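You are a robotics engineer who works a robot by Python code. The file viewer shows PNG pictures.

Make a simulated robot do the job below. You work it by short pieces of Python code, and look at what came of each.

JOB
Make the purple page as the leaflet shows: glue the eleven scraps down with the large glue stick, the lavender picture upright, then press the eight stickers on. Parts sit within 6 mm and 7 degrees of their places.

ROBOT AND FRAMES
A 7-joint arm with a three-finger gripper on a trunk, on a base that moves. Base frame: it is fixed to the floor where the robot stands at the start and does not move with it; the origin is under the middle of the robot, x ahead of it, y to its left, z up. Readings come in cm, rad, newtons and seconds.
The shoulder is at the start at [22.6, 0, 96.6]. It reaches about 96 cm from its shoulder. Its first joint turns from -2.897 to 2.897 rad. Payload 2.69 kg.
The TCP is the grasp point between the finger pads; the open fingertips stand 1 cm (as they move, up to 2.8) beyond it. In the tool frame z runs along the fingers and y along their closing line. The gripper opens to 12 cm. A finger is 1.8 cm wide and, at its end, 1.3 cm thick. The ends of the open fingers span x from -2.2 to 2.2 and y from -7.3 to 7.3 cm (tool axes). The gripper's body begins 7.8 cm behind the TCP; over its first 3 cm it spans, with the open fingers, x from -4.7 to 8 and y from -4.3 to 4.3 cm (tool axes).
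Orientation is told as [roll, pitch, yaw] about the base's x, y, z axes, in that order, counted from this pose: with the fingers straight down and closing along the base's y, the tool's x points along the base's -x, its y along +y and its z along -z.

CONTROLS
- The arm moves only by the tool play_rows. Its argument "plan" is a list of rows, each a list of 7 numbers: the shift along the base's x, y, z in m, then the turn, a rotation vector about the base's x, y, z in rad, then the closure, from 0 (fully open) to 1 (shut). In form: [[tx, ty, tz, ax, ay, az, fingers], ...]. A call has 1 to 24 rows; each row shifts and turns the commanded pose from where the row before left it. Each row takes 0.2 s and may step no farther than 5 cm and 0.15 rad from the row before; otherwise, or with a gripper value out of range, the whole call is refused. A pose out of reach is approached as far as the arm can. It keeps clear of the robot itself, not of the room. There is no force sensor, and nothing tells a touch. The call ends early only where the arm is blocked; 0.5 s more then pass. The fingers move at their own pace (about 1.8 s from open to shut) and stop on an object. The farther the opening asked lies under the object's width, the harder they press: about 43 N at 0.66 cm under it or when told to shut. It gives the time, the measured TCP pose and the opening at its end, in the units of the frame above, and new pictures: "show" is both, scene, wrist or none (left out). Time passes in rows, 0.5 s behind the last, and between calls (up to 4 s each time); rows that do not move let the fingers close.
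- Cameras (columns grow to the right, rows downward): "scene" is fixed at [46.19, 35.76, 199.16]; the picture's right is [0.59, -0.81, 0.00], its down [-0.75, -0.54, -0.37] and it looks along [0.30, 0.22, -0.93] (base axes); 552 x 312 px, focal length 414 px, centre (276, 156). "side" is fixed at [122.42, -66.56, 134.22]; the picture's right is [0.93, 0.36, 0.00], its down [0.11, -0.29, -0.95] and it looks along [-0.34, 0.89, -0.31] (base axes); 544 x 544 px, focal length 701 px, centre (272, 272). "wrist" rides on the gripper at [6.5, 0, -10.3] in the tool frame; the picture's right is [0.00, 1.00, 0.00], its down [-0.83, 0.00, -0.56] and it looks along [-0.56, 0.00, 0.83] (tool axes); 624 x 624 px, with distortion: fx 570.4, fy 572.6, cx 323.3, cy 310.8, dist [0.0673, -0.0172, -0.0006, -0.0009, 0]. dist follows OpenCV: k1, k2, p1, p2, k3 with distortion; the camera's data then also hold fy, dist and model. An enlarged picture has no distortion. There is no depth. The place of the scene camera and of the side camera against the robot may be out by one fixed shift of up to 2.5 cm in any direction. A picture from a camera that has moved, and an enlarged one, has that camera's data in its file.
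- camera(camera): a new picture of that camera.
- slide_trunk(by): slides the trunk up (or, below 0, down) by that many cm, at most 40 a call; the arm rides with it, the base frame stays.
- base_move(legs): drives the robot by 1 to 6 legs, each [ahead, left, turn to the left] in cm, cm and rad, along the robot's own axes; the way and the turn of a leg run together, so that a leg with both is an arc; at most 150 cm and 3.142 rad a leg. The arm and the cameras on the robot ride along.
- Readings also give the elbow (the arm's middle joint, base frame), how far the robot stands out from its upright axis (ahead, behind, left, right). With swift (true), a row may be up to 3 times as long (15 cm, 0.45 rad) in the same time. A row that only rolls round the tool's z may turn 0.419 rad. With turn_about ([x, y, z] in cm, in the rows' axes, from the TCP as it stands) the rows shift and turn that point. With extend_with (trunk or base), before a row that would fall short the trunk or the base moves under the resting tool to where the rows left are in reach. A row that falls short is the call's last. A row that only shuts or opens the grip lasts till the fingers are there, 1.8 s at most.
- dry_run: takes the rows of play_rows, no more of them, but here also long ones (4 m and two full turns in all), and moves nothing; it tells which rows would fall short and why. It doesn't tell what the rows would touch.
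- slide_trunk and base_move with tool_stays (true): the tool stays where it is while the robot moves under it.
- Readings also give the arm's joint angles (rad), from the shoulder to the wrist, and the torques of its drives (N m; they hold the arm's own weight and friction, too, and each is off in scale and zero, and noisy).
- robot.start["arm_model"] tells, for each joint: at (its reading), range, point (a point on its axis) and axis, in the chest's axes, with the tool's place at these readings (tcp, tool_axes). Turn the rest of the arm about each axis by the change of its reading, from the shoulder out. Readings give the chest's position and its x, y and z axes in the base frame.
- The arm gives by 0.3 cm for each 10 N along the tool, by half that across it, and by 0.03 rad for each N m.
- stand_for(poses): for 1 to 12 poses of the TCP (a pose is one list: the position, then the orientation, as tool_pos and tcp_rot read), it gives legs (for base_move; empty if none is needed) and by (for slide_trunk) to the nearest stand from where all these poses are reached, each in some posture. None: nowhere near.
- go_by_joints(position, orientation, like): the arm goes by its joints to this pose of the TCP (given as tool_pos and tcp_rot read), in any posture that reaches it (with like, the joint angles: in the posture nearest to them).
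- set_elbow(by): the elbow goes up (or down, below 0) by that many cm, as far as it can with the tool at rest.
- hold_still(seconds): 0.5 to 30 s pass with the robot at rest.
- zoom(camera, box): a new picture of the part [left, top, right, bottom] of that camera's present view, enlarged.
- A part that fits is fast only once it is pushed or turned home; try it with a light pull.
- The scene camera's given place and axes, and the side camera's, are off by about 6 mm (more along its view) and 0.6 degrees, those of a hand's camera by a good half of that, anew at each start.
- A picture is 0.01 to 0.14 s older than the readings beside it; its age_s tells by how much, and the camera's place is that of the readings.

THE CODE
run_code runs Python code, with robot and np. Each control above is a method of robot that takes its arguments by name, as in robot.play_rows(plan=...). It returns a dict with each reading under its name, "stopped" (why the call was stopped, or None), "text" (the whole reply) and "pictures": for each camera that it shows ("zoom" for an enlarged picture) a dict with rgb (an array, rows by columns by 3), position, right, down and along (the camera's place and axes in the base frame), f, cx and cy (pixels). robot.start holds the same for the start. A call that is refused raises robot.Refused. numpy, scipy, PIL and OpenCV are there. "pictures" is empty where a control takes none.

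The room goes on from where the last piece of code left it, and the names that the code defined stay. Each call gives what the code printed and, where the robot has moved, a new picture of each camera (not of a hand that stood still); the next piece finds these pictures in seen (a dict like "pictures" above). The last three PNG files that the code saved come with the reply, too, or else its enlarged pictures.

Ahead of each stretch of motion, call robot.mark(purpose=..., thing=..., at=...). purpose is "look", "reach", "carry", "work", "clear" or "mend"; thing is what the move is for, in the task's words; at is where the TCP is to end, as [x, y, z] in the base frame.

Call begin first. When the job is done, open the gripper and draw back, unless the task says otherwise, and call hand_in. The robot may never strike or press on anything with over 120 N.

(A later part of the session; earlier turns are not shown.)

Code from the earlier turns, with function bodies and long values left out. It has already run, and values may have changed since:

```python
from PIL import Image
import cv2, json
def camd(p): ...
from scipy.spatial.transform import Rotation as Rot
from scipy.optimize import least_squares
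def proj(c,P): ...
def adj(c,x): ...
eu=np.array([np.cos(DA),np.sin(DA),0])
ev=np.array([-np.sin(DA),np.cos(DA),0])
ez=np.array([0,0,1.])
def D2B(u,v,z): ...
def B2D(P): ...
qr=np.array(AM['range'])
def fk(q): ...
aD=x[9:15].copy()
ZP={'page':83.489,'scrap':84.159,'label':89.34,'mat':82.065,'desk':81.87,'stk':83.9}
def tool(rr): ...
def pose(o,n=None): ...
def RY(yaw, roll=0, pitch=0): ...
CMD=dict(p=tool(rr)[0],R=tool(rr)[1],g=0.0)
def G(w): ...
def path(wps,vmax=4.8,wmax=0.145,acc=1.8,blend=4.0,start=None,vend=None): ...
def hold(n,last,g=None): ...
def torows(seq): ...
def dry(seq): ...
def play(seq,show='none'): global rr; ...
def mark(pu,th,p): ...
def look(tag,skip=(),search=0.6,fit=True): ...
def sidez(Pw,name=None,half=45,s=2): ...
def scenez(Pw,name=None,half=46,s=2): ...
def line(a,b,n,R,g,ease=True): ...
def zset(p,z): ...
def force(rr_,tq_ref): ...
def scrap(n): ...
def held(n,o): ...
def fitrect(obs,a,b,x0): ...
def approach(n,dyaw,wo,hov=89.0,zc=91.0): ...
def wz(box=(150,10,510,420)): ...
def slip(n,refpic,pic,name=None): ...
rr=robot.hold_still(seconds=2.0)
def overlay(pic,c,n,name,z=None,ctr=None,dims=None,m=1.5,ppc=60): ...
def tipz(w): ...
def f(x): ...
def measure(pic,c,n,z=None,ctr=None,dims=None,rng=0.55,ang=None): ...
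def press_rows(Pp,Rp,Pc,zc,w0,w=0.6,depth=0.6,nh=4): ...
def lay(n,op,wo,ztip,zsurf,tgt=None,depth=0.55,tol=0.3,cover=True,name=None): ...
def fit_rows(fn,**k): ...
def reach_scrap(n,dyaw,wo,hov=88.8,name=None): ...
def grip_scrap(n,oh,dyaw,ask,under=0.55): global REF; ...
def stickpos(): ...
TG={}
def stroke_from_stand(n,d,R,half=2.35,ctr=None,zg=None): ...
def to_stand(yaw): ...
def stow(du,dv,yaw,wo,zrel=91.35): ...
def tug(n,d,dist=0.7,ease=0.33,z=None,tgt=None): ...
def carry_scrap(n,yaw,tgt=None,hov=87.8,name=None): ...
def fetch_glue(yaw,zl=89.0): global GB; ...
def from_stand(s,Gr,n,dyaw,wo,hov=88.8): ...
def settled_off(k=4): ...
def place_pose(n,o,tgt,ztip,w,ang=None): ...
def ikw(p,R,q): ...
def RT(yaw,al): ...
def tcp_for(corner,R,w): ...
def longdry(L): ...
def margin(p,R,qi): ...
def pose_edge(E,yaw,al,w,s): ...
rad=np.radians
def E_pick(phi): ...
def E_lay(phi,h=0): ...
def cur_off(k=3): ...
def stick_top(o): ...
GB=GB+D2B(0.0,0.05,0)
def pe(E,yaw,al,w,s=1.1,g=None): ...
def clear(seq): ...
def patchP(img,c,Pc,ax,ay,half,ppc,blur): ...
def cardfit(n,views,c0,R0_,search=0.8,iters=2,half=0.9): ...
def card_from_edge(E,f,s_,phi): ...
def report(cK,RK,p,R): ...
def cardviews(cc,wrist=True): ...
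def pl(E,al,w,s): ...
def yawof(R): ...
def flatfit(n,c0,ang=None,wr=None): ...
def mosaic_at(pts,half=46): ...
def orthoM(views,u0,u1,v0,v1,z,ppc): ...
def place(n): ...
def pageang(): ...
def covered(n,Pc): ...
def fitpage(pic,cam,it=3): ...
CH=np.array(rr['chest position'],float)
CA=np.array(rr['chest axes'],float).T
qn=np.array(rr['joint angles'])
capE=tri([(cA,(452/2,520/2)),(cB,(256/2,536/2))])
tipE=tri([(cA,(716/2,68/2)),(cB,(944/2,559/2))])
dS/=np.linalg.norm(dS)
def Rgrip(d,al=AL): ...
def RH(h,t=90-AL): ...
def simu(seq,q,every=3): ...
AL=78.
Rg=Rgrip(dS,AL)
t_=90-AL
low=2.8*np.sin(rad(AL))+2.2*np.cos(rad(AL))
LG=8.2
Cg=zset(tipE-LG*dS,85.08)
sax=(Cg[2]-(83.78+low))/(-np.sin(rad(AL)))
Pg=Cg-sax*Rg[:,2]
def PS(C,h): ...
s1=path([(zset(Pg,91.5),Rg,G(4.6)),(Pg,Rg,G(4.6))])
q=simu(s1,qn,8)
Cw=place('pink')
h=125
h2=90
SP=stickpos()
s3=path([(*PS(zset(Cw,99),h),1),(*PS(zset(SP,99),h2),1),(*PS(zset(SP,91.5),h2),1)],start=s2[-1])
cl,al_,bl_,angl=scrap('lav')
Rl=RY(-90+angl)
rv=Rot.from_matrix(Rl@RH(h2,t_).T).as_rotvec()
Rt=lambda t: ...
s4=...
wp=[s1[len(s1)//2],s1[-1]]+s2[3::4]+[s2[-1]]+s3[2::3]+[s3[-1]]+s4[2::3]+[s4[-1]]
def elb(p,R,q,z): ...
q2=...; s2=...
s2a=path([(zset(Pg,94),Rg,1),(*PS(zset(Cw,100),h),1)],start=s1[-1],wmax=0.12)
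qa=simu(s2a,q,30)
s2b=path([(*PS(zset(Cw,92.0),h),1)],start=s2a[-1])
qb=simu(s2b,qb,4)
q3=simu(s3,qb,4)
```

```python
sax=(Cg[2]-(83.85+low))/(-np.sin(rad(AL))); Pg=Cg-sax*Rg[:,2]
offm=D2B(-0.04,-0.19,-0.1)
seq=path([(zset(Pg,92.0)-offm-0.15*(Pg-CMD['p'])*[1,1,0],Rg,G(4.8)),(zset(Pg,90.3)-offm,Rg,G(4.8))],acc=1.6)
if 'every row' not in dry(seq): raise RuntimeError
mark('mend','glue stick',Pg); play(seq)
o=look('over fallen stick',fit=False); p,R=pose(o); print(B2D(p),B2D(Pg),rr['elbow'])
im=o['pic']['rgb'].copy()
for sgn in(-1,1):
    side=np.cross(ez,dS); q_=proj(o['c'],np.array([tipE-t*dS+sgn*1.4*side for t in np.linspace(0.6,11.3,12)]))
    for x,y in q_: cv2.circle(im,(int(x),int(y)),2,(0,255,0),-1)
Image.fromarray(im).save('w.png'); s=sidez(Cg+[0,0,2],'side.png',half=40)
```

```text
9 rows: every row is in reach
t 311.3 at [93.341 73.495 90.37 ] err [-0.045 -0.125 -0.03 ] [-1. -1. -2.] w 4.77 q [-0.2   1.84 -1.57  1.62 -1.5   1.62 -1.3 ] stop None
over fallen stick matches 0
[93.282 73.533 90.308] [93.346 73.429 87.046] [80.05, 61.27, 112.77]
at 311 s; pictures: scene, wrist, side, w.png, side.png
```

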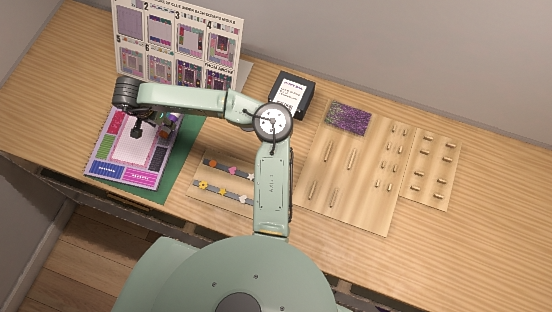

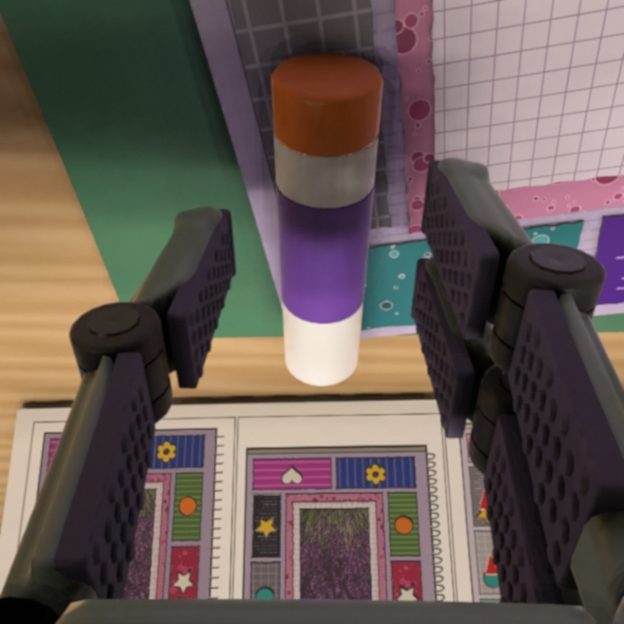

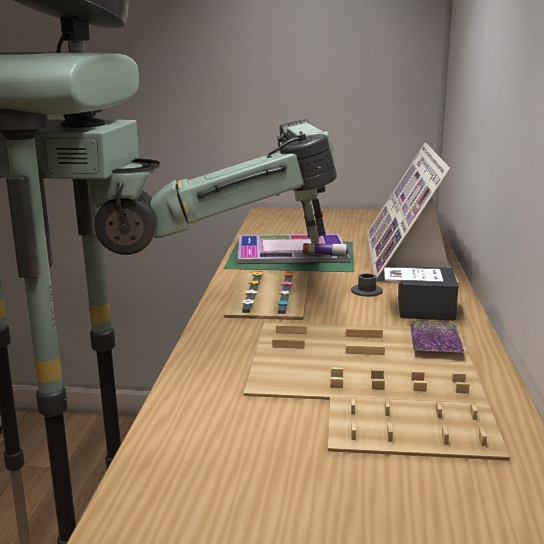

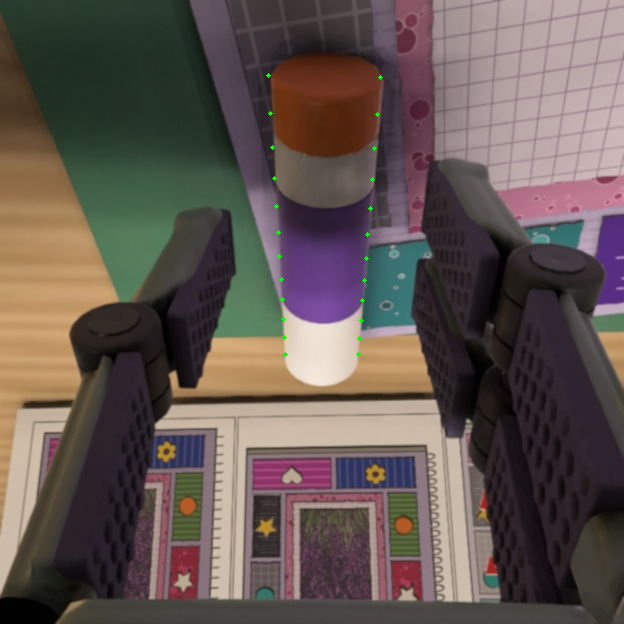

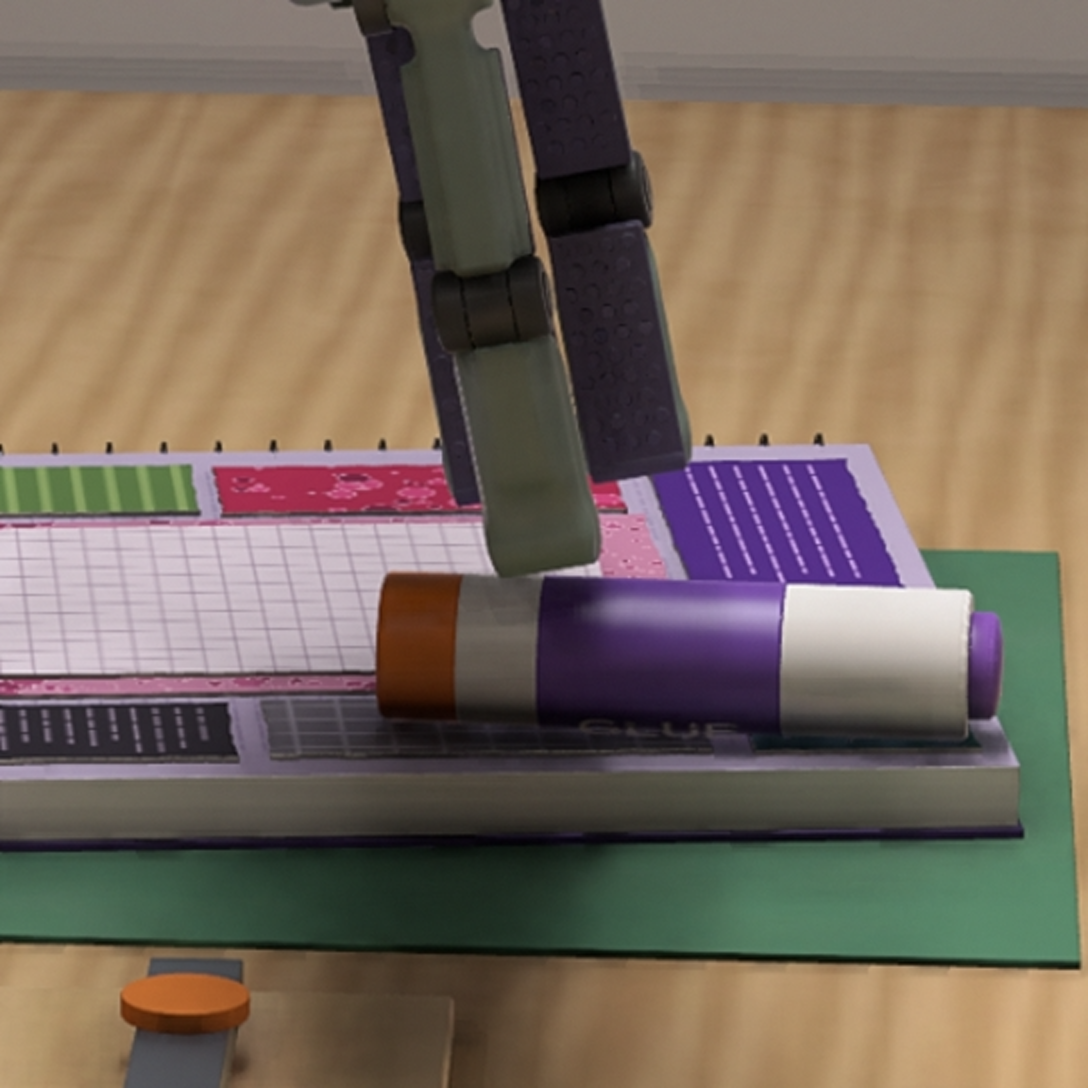

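```python
offm=D2B(-0.06,-0.13,-0.08); Pc=Pg-offm
play(path([(Pc,Rg,G(4.8))],acc=0.9)+hold(3,(Pc,Rg,G(2.0))))
og=look('fallen stick gripped',fit=False); p,R=pose(og); print(B2D(p),B2D(Pg),'w',rr['gripper_width'])
if not 2.5<rr['gripper_width']<2.95: raise RuntimeError('grip')
HS=dict(tip=(zset(tipE,85.07)-p)@R,d=dS@R); print(HS)
play(path([(zset(Pc,93.5),Rg,G(2.0))],acc=1.2,vmax=3))
o=look('fallen stick lifted',fit=False); print('w',rr['gripper_width'],B2D(np.array(rr['elbow'])))
Image.fromarray(np.hstack([og['pic']['rgb'],o['pic']['rgb']])).save('w.png'); s=sidez(pose(o)[0],'side.png',half=40)
```

```text
t 313.9 at [93.327 73.478 87.19 ] err [-0.08  -0.082  0.064] [-1. -1. -4.] w 2.8 q [-0.2   1.8  -1.61  1.64 -1.54  1.57 -1.28] stop None
fallen stick gripped matches 0
[93.354 73.497 87.156] [93.346 73.429 87.046] w 2.8
{'tip': array([-7.984, -0.025,  3.845]), 'd': array([-0.978,  0.005,  0.21 ])}
t 315.2 at [93.456 73.308 93.41 ] err [ 0.05  -0.252 -0.09 ] [-1.  1. -4.] w 2.8 q [-0.2   1.88 -1.53  1.59 -1.46  1.65 -1.32] stop None
fallen stick lifted matches 0
w 2.8 [ 92.99   37.875 114.27 ]
at 315 s; pictures: scene, wrist, side, w.png, side.png
```

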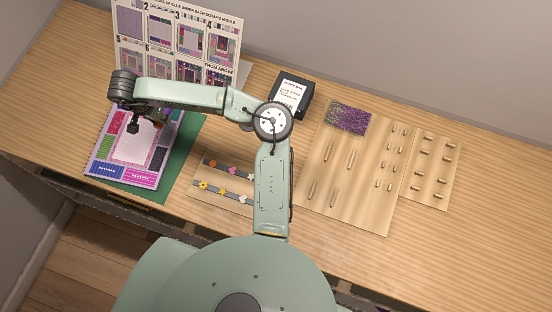

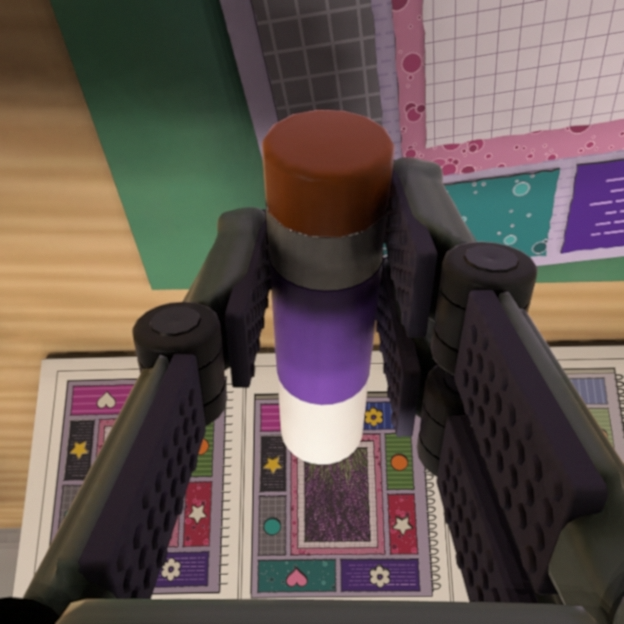

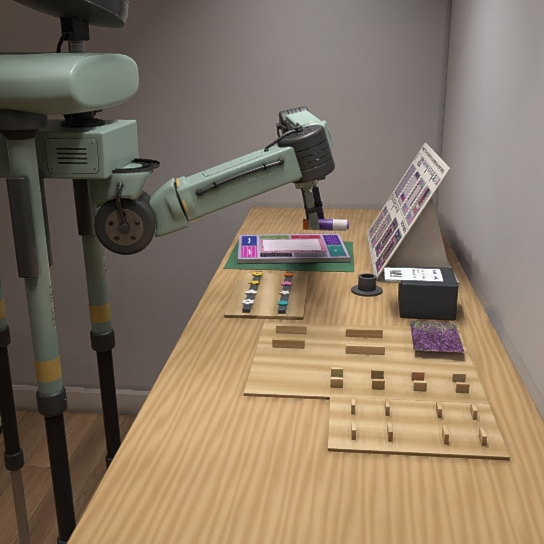

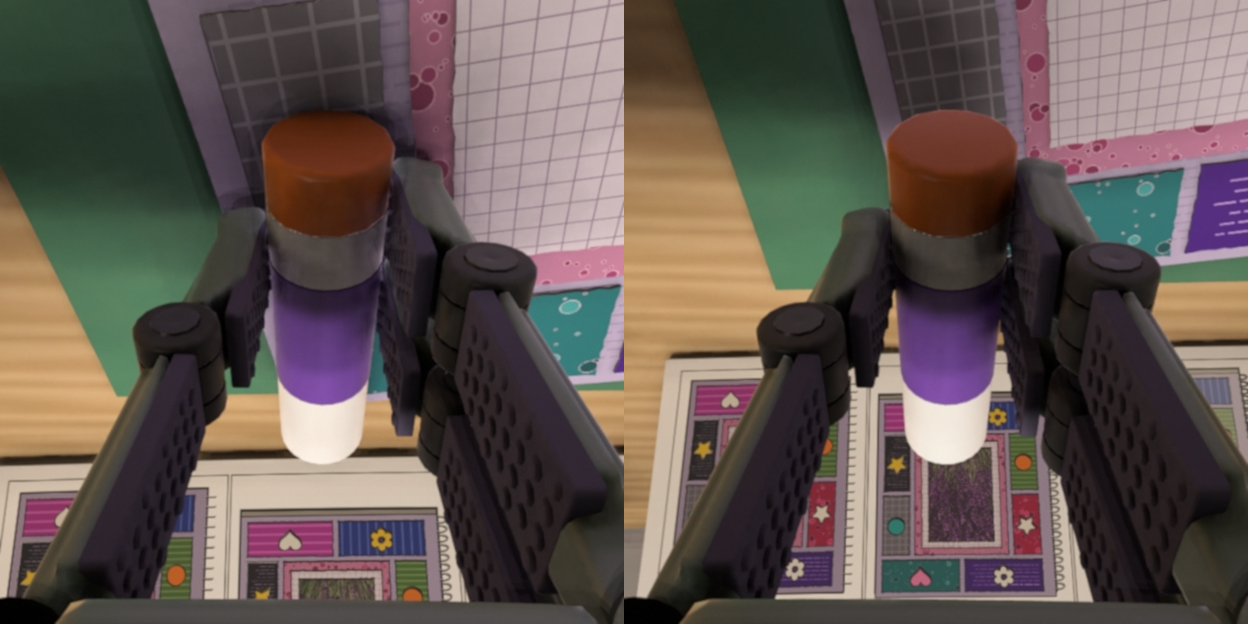

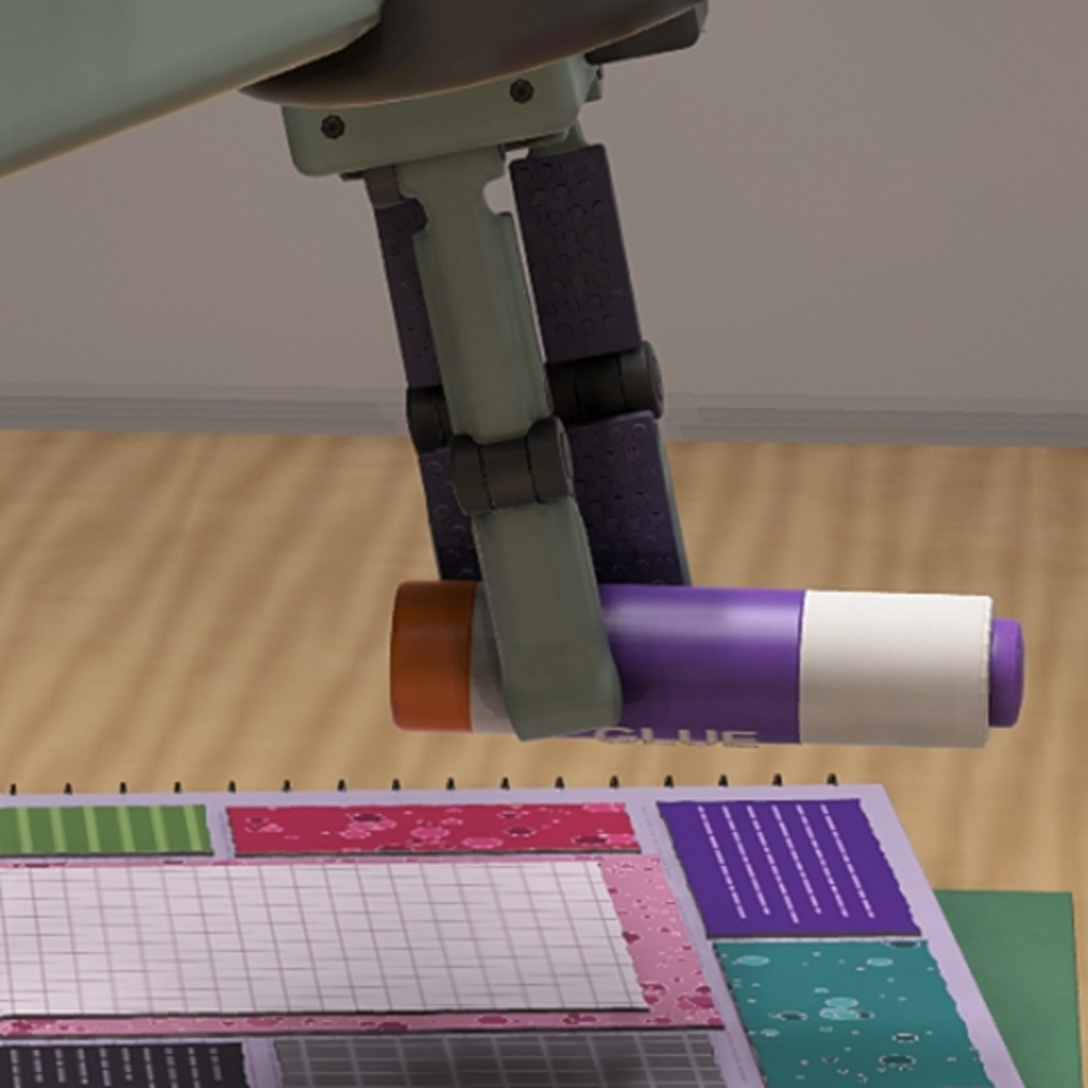

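```python
def PT(tip,h,off=None):
    R=RH(h,t_); return (tip-R@HS['tip']-(offm if off is None else off),R,G(2.0))
h=125; yv=RH(h,t_)[:,1]; Cw=place('pink'); ZW=ZP['page']+0.24
A_=zset(Cw-2.35*yv,ZW); B_=zset(Cw+2.55*yv,ZW)
Hh=PT(A_+[0,0,4.5],h)
mark('mend','glue stick',Hh[0])
rr=robot.set_elbow(by=7); p,R=tool(rr); print(B2D(p),B2D(p-CMD['p']),B2D(np.array(rr['elbow'])),rr['joint angles'],rr['gripper_width'],rr['stopped'])
seq=path([Hh],wmax=0.115,vmax=3.5,acc=0.9)
qn=np.array(rr['joint angles']); CH=np.array(rr['chest position'],float); simu(seq,qn,4)
for p_,R_,g_ in seq[::3]: print(B2D(p_+R_@HS['tip']).round(1),end=' ')
dry(seq)
```

```text
[93.275 73.44  93.49 ] [-0.131 -0.119 -0.01 ] [ 89.953  37.648 120.2  ] [-0.213, 2.091, -1.747, 1.59, -1.255, 1.449, -1.368] 2.8 None
0 [93.3 73.6 93.5] q [-0.21  2.09 -1.74  1.58 -1.24  1.45 -1.37] e 0.00 dq 0.01 elb [ 90.  38. 120.] wr [ 89.  74. 117.]
4 [92.1 74.5 94.2] q [-0.12  2.   -1.64  1.54 -1.09  1.39 -1.33] e 0.00 dq 0.05 elb [ 92.  35. 118.] wr [ 93.  71. 117.]
8 [90.3 75.6 95. ] q [-0.01  1.85 -1.53  1.54 -0.92  1.26 -1.25] e 0.00 dq 0.04 elb [ 95.  31. 113.] wr [ 99.  67. 115.]
12 [88.6 76.8 95.9] q [ 0.1   1.66 -1.47  1.62 -0.79  1.06 -1.15] e 0.00 dq 0.06 elb [ 96.  28. 107.] wr [101.  63. 111.]
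16 [87.  77.9 96.7] q [ 0.19  1.44 -1.44  1.75 -0.7   0.81 -1.08] e 0.00 dq 0.06 elb [96. 24. 99.] wr [101.  60. 104.]
19 [86.5 78.2 97. ] q [ 0.21  1.38 -1.44  1.79 -0.68  0.73 -1.07] e 0.00 dq 0.01 elb [95. 24. 97.] wr [100.  59. 102.]
[101.9  73.2  91.3] [100.5  73.3  90.2] [97.8 73.9 88.8] [94.6 75.  87.8] [91.1 76.5 87.4] [87.5 78.5 87.7] [85.4 79.8 88.3] 20 rows: every row is in reach
at 316 s; pictures: scene, wrist, side
```

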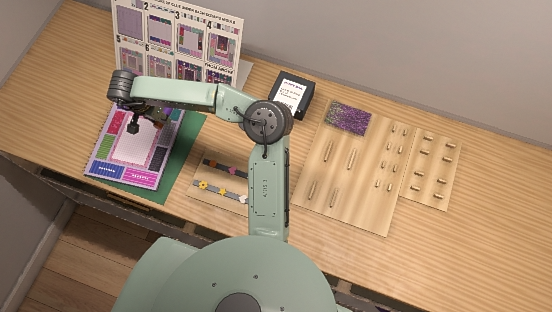

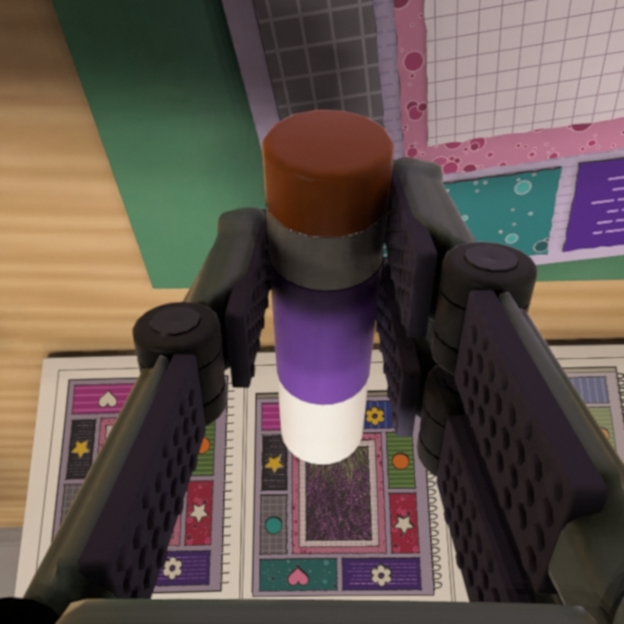

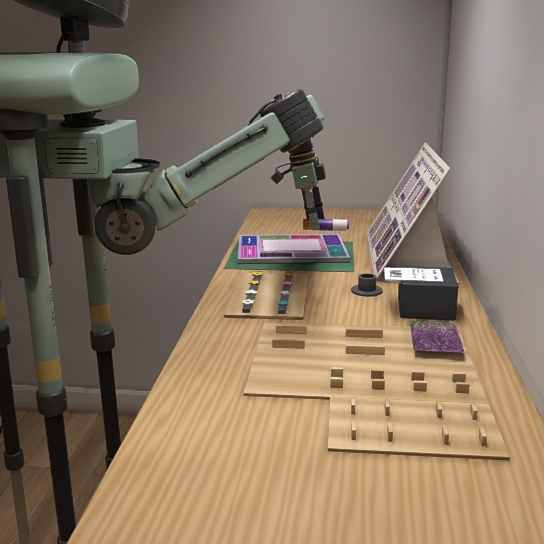

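```python
play(seq)
o=look('stick upright',fit=False); p,R=pose(o); print('w',rr['gripper_width'],'elbow',B2D(np.array(rr['elbow'])),'off',B2D(p-CMD['p']))
T=p+R@HS['tip']; print('tip pred',B2D(T),'dir',B2D(R@HS['d']))
s=sidez(T+[0,0,3],None,half=36); cB=adj(camd(s),aD); im=cv2.resize(s['rgb'],None,fx=2,fy=2,interpolation=cv2.INTER_CUBIC)
for t in (0,0.55,11.35):
    for sg in(-1,0,1):
        x,y=proj(cB,T-t*(R@HS['d'])+sg*(1.0 if t==0 else 1.4)*cB['R'][0])[0]*2; cv2.circle(im,(int(x),int(y)),2,(0,255,0),-1)
Image.fromarray(im).save('side.png'); s2=scenez(T,'scene.png',half=46)
```

```text
t 320.4 at [86.471 78.09  97.03 ] err [-0.043 -0.102  0.048] [ 0.  3. -0.] w 2.8 q [ 0.18  1.23 -1.31  1.79 -0.91  0.84 -0.91] stop None
stick upright matches 0
w 2.8 elbow [94.358 24.759 91.62 ] off [-0.063 -0.14   0.036]
tip pred [85.2   79.77  88.415] dir [-0.     0.005 -1.   ]
at 320 s; pictures: scene, wrist, side, side.png, scene.png
```

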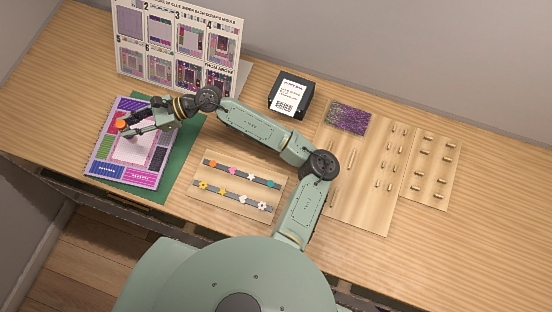

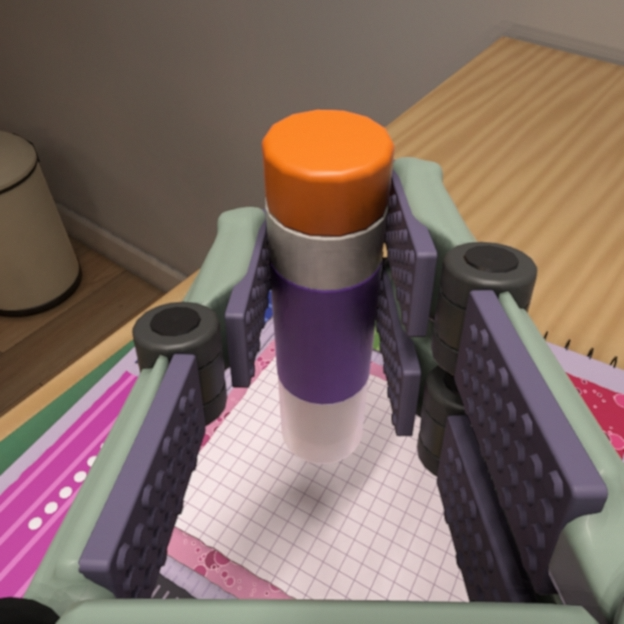

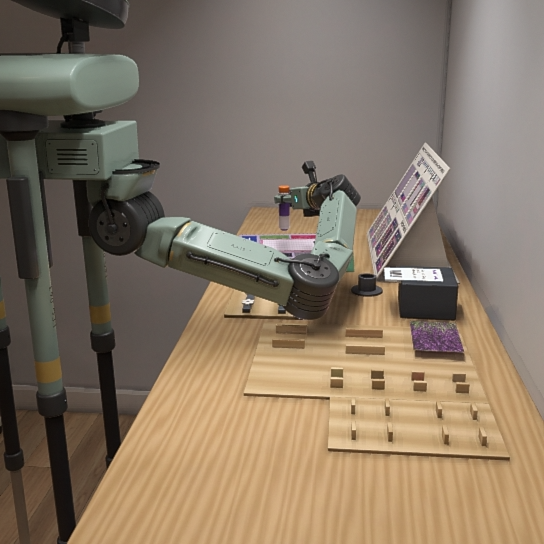

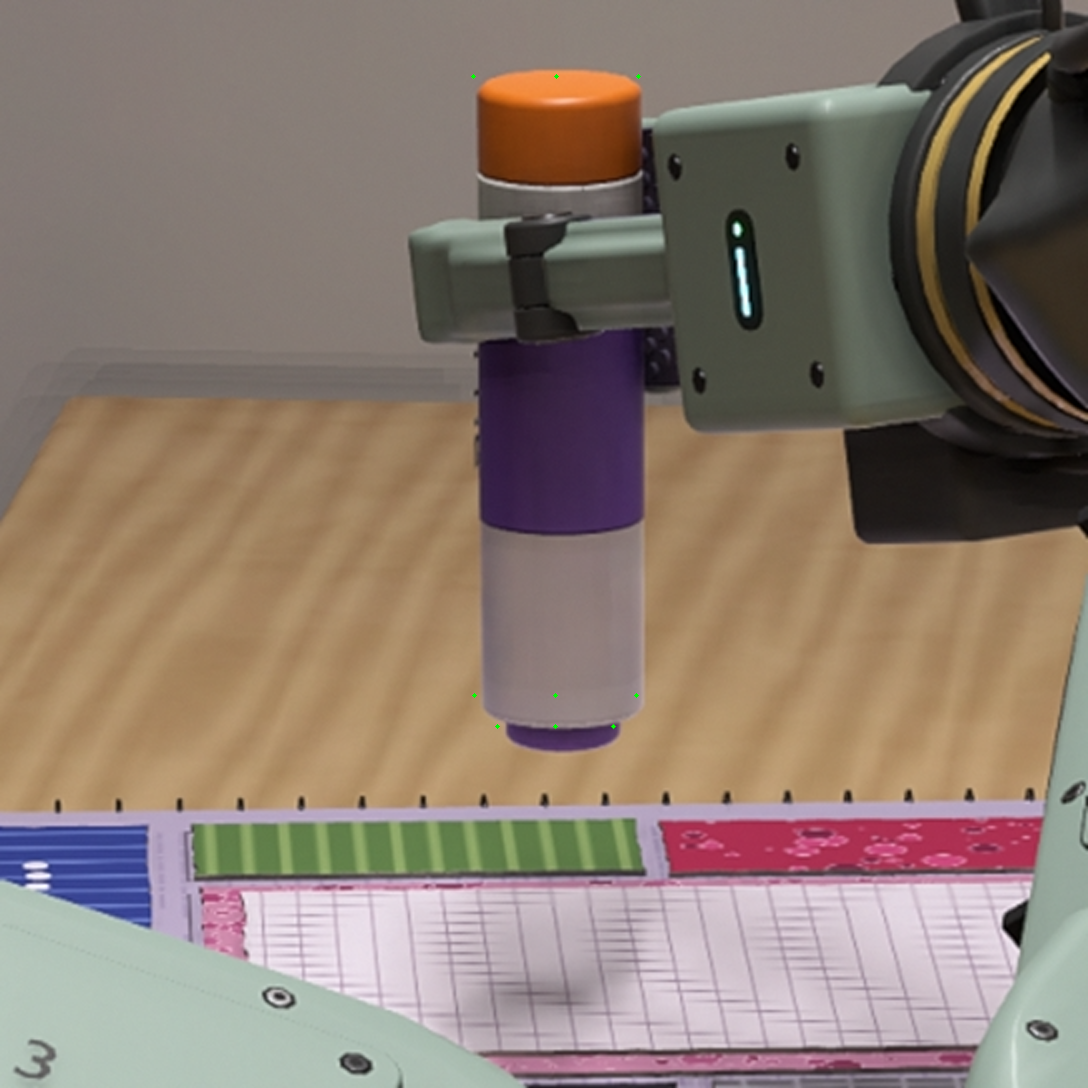

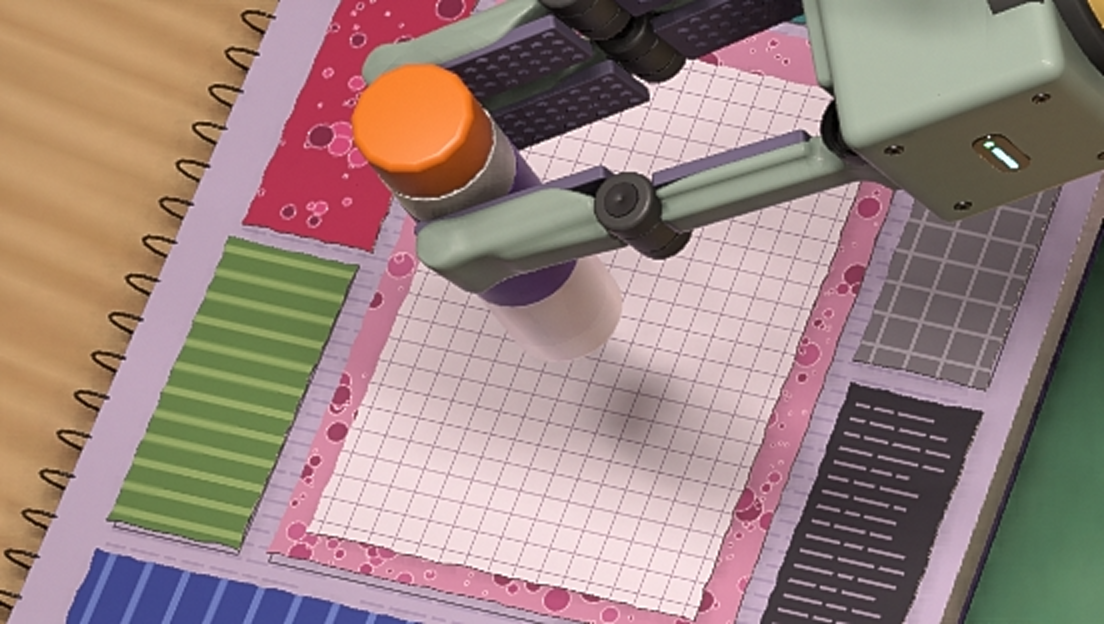

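```python
rr=robot.set_elbow(by=24); p,R=tool(rr); print(rr['time_s'],B2D(p),B2D(p-CMD['p']),B2D(np.array(rr['elbow'])),rr['joint angles'],rr['gripper_width'],rr['stopped'])
o=look('elbow raised',fit=False); p,R=pose(o); T=p+R@HS['tip']; print('tip pred',B2D(T),'dir',B2D(R@HS['d']),'off',B2D(p-CMD['p']))
def stickview(o,name='side.png',half=36):
    p,R=pose(o); T=p+R@HS['tip']
    s=sidez(T+[0,0,3],None,half=half); cB=adj(camd(s),aD); im=cv2.resize(s['rgb'],None,fx=2,fy=2,interpolation=cv2.INTER_CUBIC)
    for t,r_ in ((0,1.0),(0.55,1.4),(11.35,1.4)):
        for a in np.linspace(0,2*np.pi,16,endpoint=False):
            x,y=proj(cB,T-t*(R@HS['d'])+r_*(np.cos(a)*eu+np.sin(a)*ev))[0]*2; cv2.circle(im,(int(x),int(y)),1,(0,255,0),-1)
    Image.fromarray(im).save(name)
stickview(o); tqA=np.array(rr['joint torques'])
```

```text
322.3 [86.381 77.991 96.99 ] [-0.133 -0.202  0.008] [ 93.856  26.109 115.64 ] [0.143, 1.953, -1.936, 1.792, 0.513, 0.677, -1.977] 2.8 None
elbow raised matches 0
tip pred [85.15  79.738 88.386] dir [ 0.001  0.004 -1.   ] off [-0.126 -0.163  0.011]
at 322 s; pictures: scene, wrist, side, side.png
```

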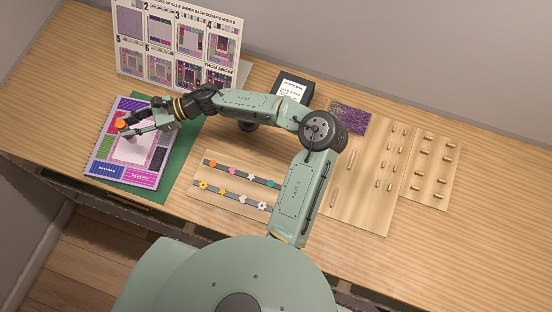

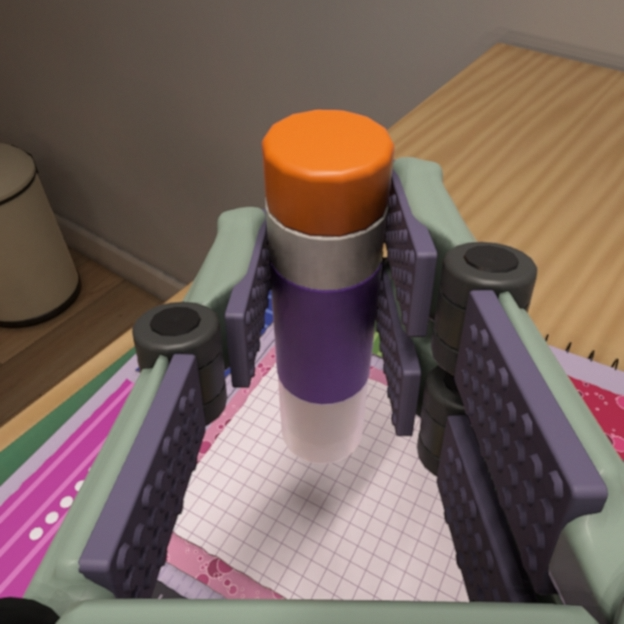

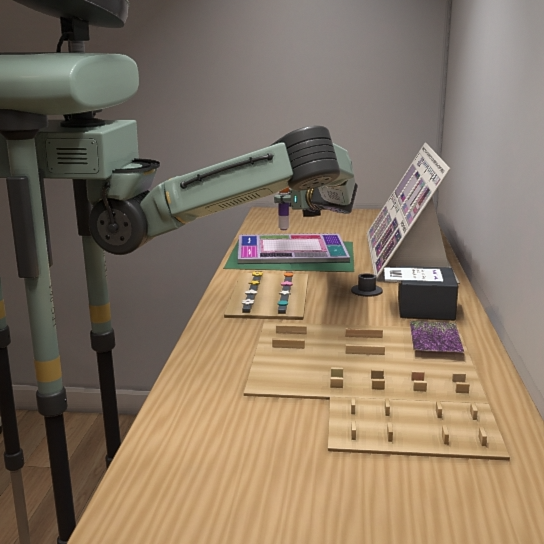

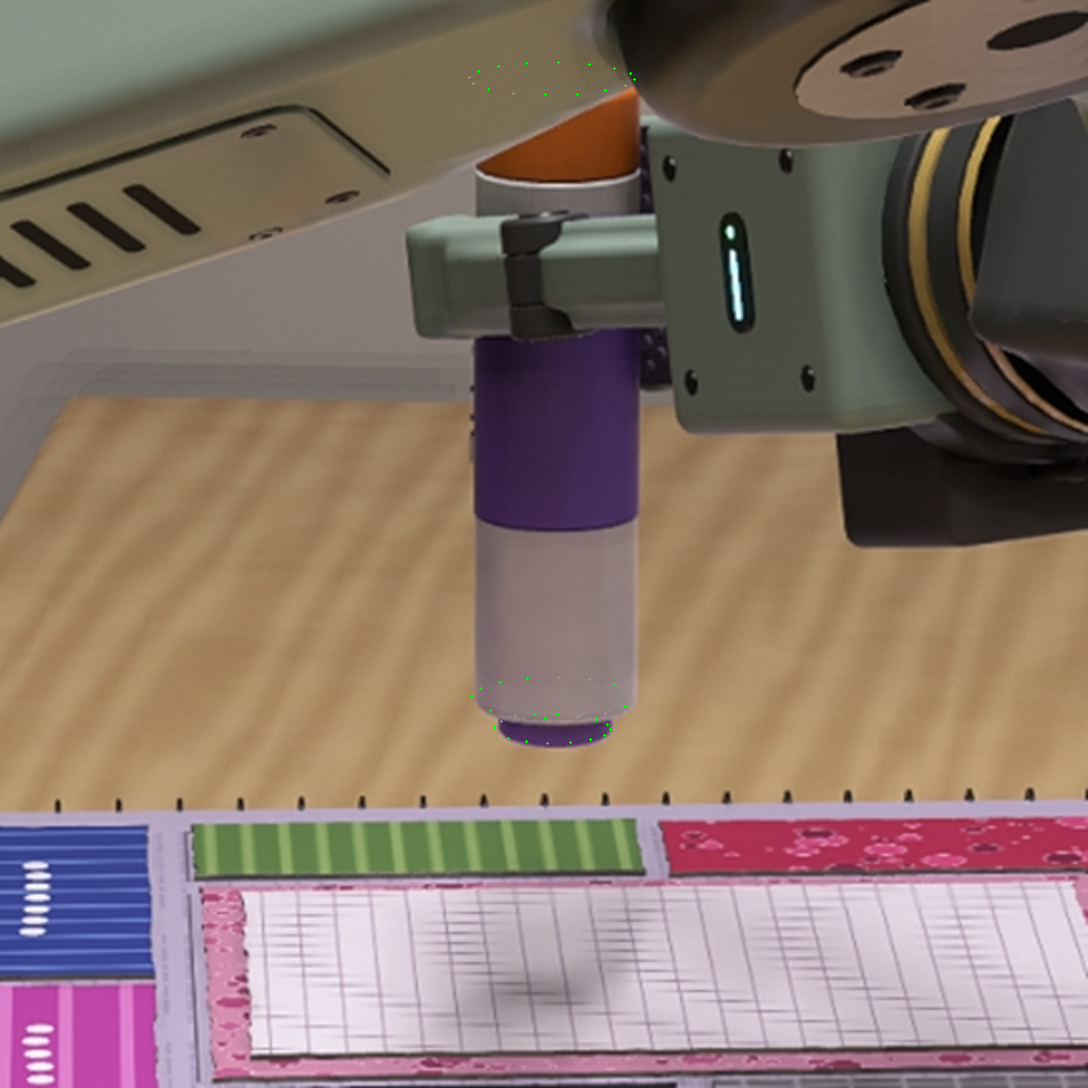

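```python
dep=0.38
mark('work','glue stroke for the lavender picture',PT(B_-[0,0,dep],h)[0])
seq=path([PT(A_+[0,0,0.3],h)],acc=0.9,vmax=2.2)+[PT(A_-[0,0,0.1],h),PT(A_-[0,0,dep],h)]
play(seq); TG['lav']=rr['time_s']-0.5
J,d=force(rr,tqA); Fz=-(J[[1,2,3,4],2]@d[[1,2,3,4]])/(J[[1,2,3,4],2]@J[[1,2,3,4],2]); print('Fz',Fz,d.round(2),J[:,2].round(2),'elbow',B2D(np.array(rr['elbow'])))
o=look('tip down',fit=False); print('off',B2D(pose(o)[0]-CMD['p'])); stickview(o)
```

```text
t 323.9 at [86.436 78.038 92.46 ] err [-0.078 -0.155  0.358] [ 4.  1. -2.] w 2.8 q [ 0.12  1.86 -1.98  1.78  0.48  0.66 -2.04] stop None
Fz 8.430151014778668 [-0.54 -1.21 -4.21  1.87 -1.36 -0.84 -0.02] [ 0.    0.2   0.51 -0.07  0.13  0.1  -0.  ] elbow [ 95.004  26.552 111.89 ]
tip down matches 0
off [-0.124 -0.137  0.384]
at 324 s; pictures: scene, wrist, side, side.png
```

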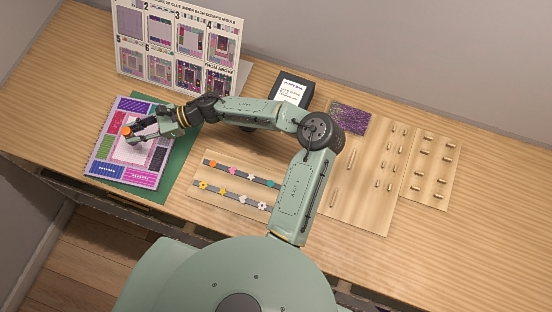

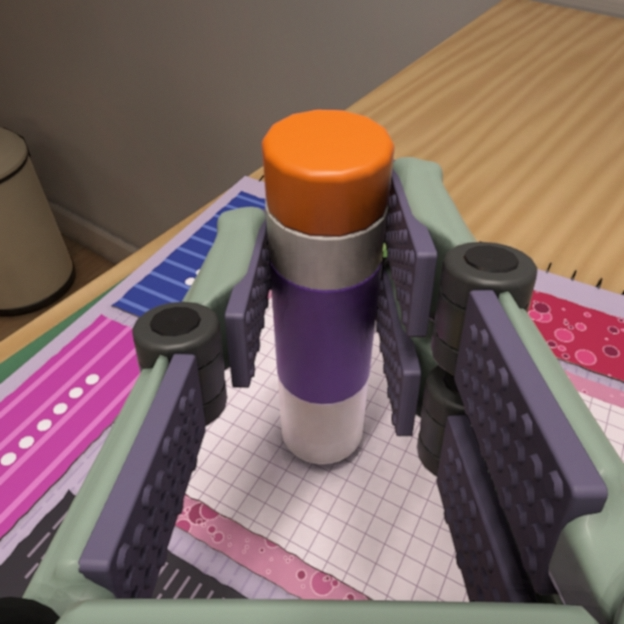

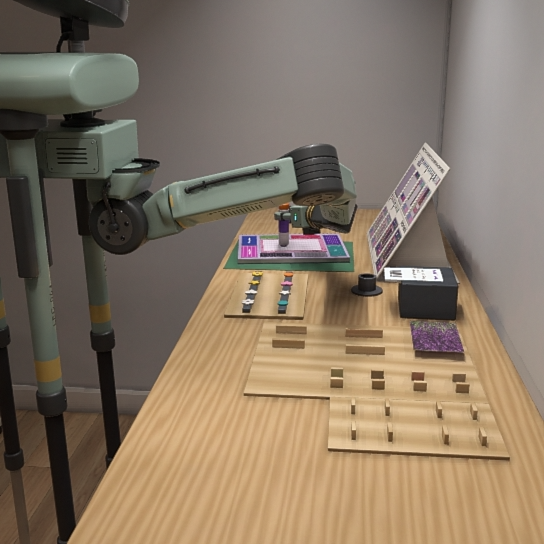

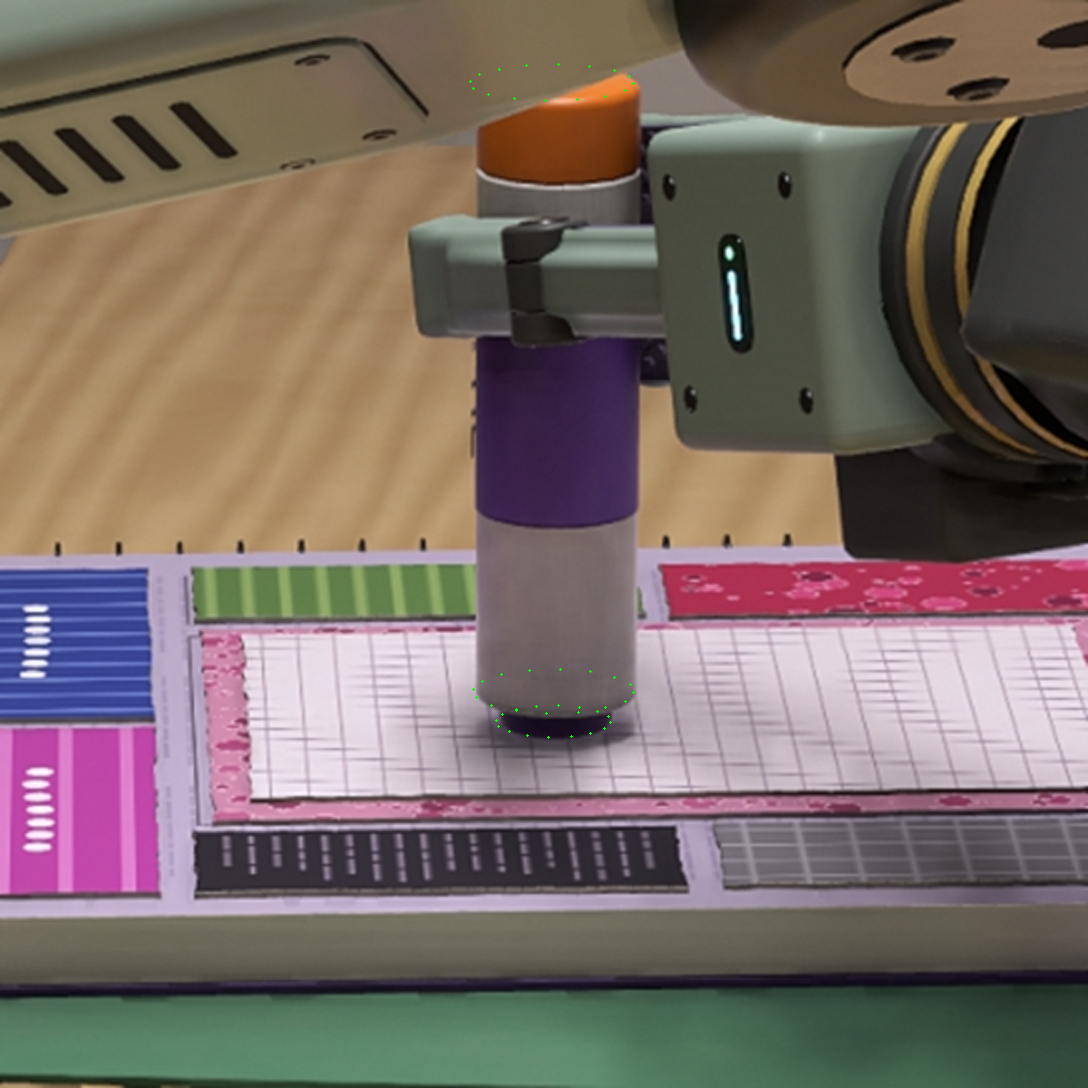

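```python
B2_=B_+0.2*yv
seq=[PT(A_+(B2_-A_)*t-[0,0,dep],h) for t in (0.08,0.23,0.4,0.57,0.74,0.89,1.0,1.0)]
seq+=[PT(B2_+[0,0,z],h) for z in (0.5,2.0,3.6,4.4)]
play(seq)
o=look('stroked lav',fit=False); print('off',B2D(pose(o)[0]-CMD['p']),'elbow',B2D(np.array(rr['elbow']))); stickview(o); s2=scenez(Cw,'scene.png',half=46)
print('age',rr['time_s']-TG['lav'])
```

```text
t 326.9 at [90.627 80.966 96.82 ] err [-0.065 -0.152 -0.062] [-0.  1. -1.] w 2.8 q [ 0.04  1.93 -1.99  1.58  0.48  0.78 -1.92] stop None
stroked lav matches 0
off [-0.099 -0.123 -0.02 ] elbow [ 94.467  29.291 114.36 ]
age 3.5
at 327 s; pictures: scene, wrist, side, side.png, scene.png
```

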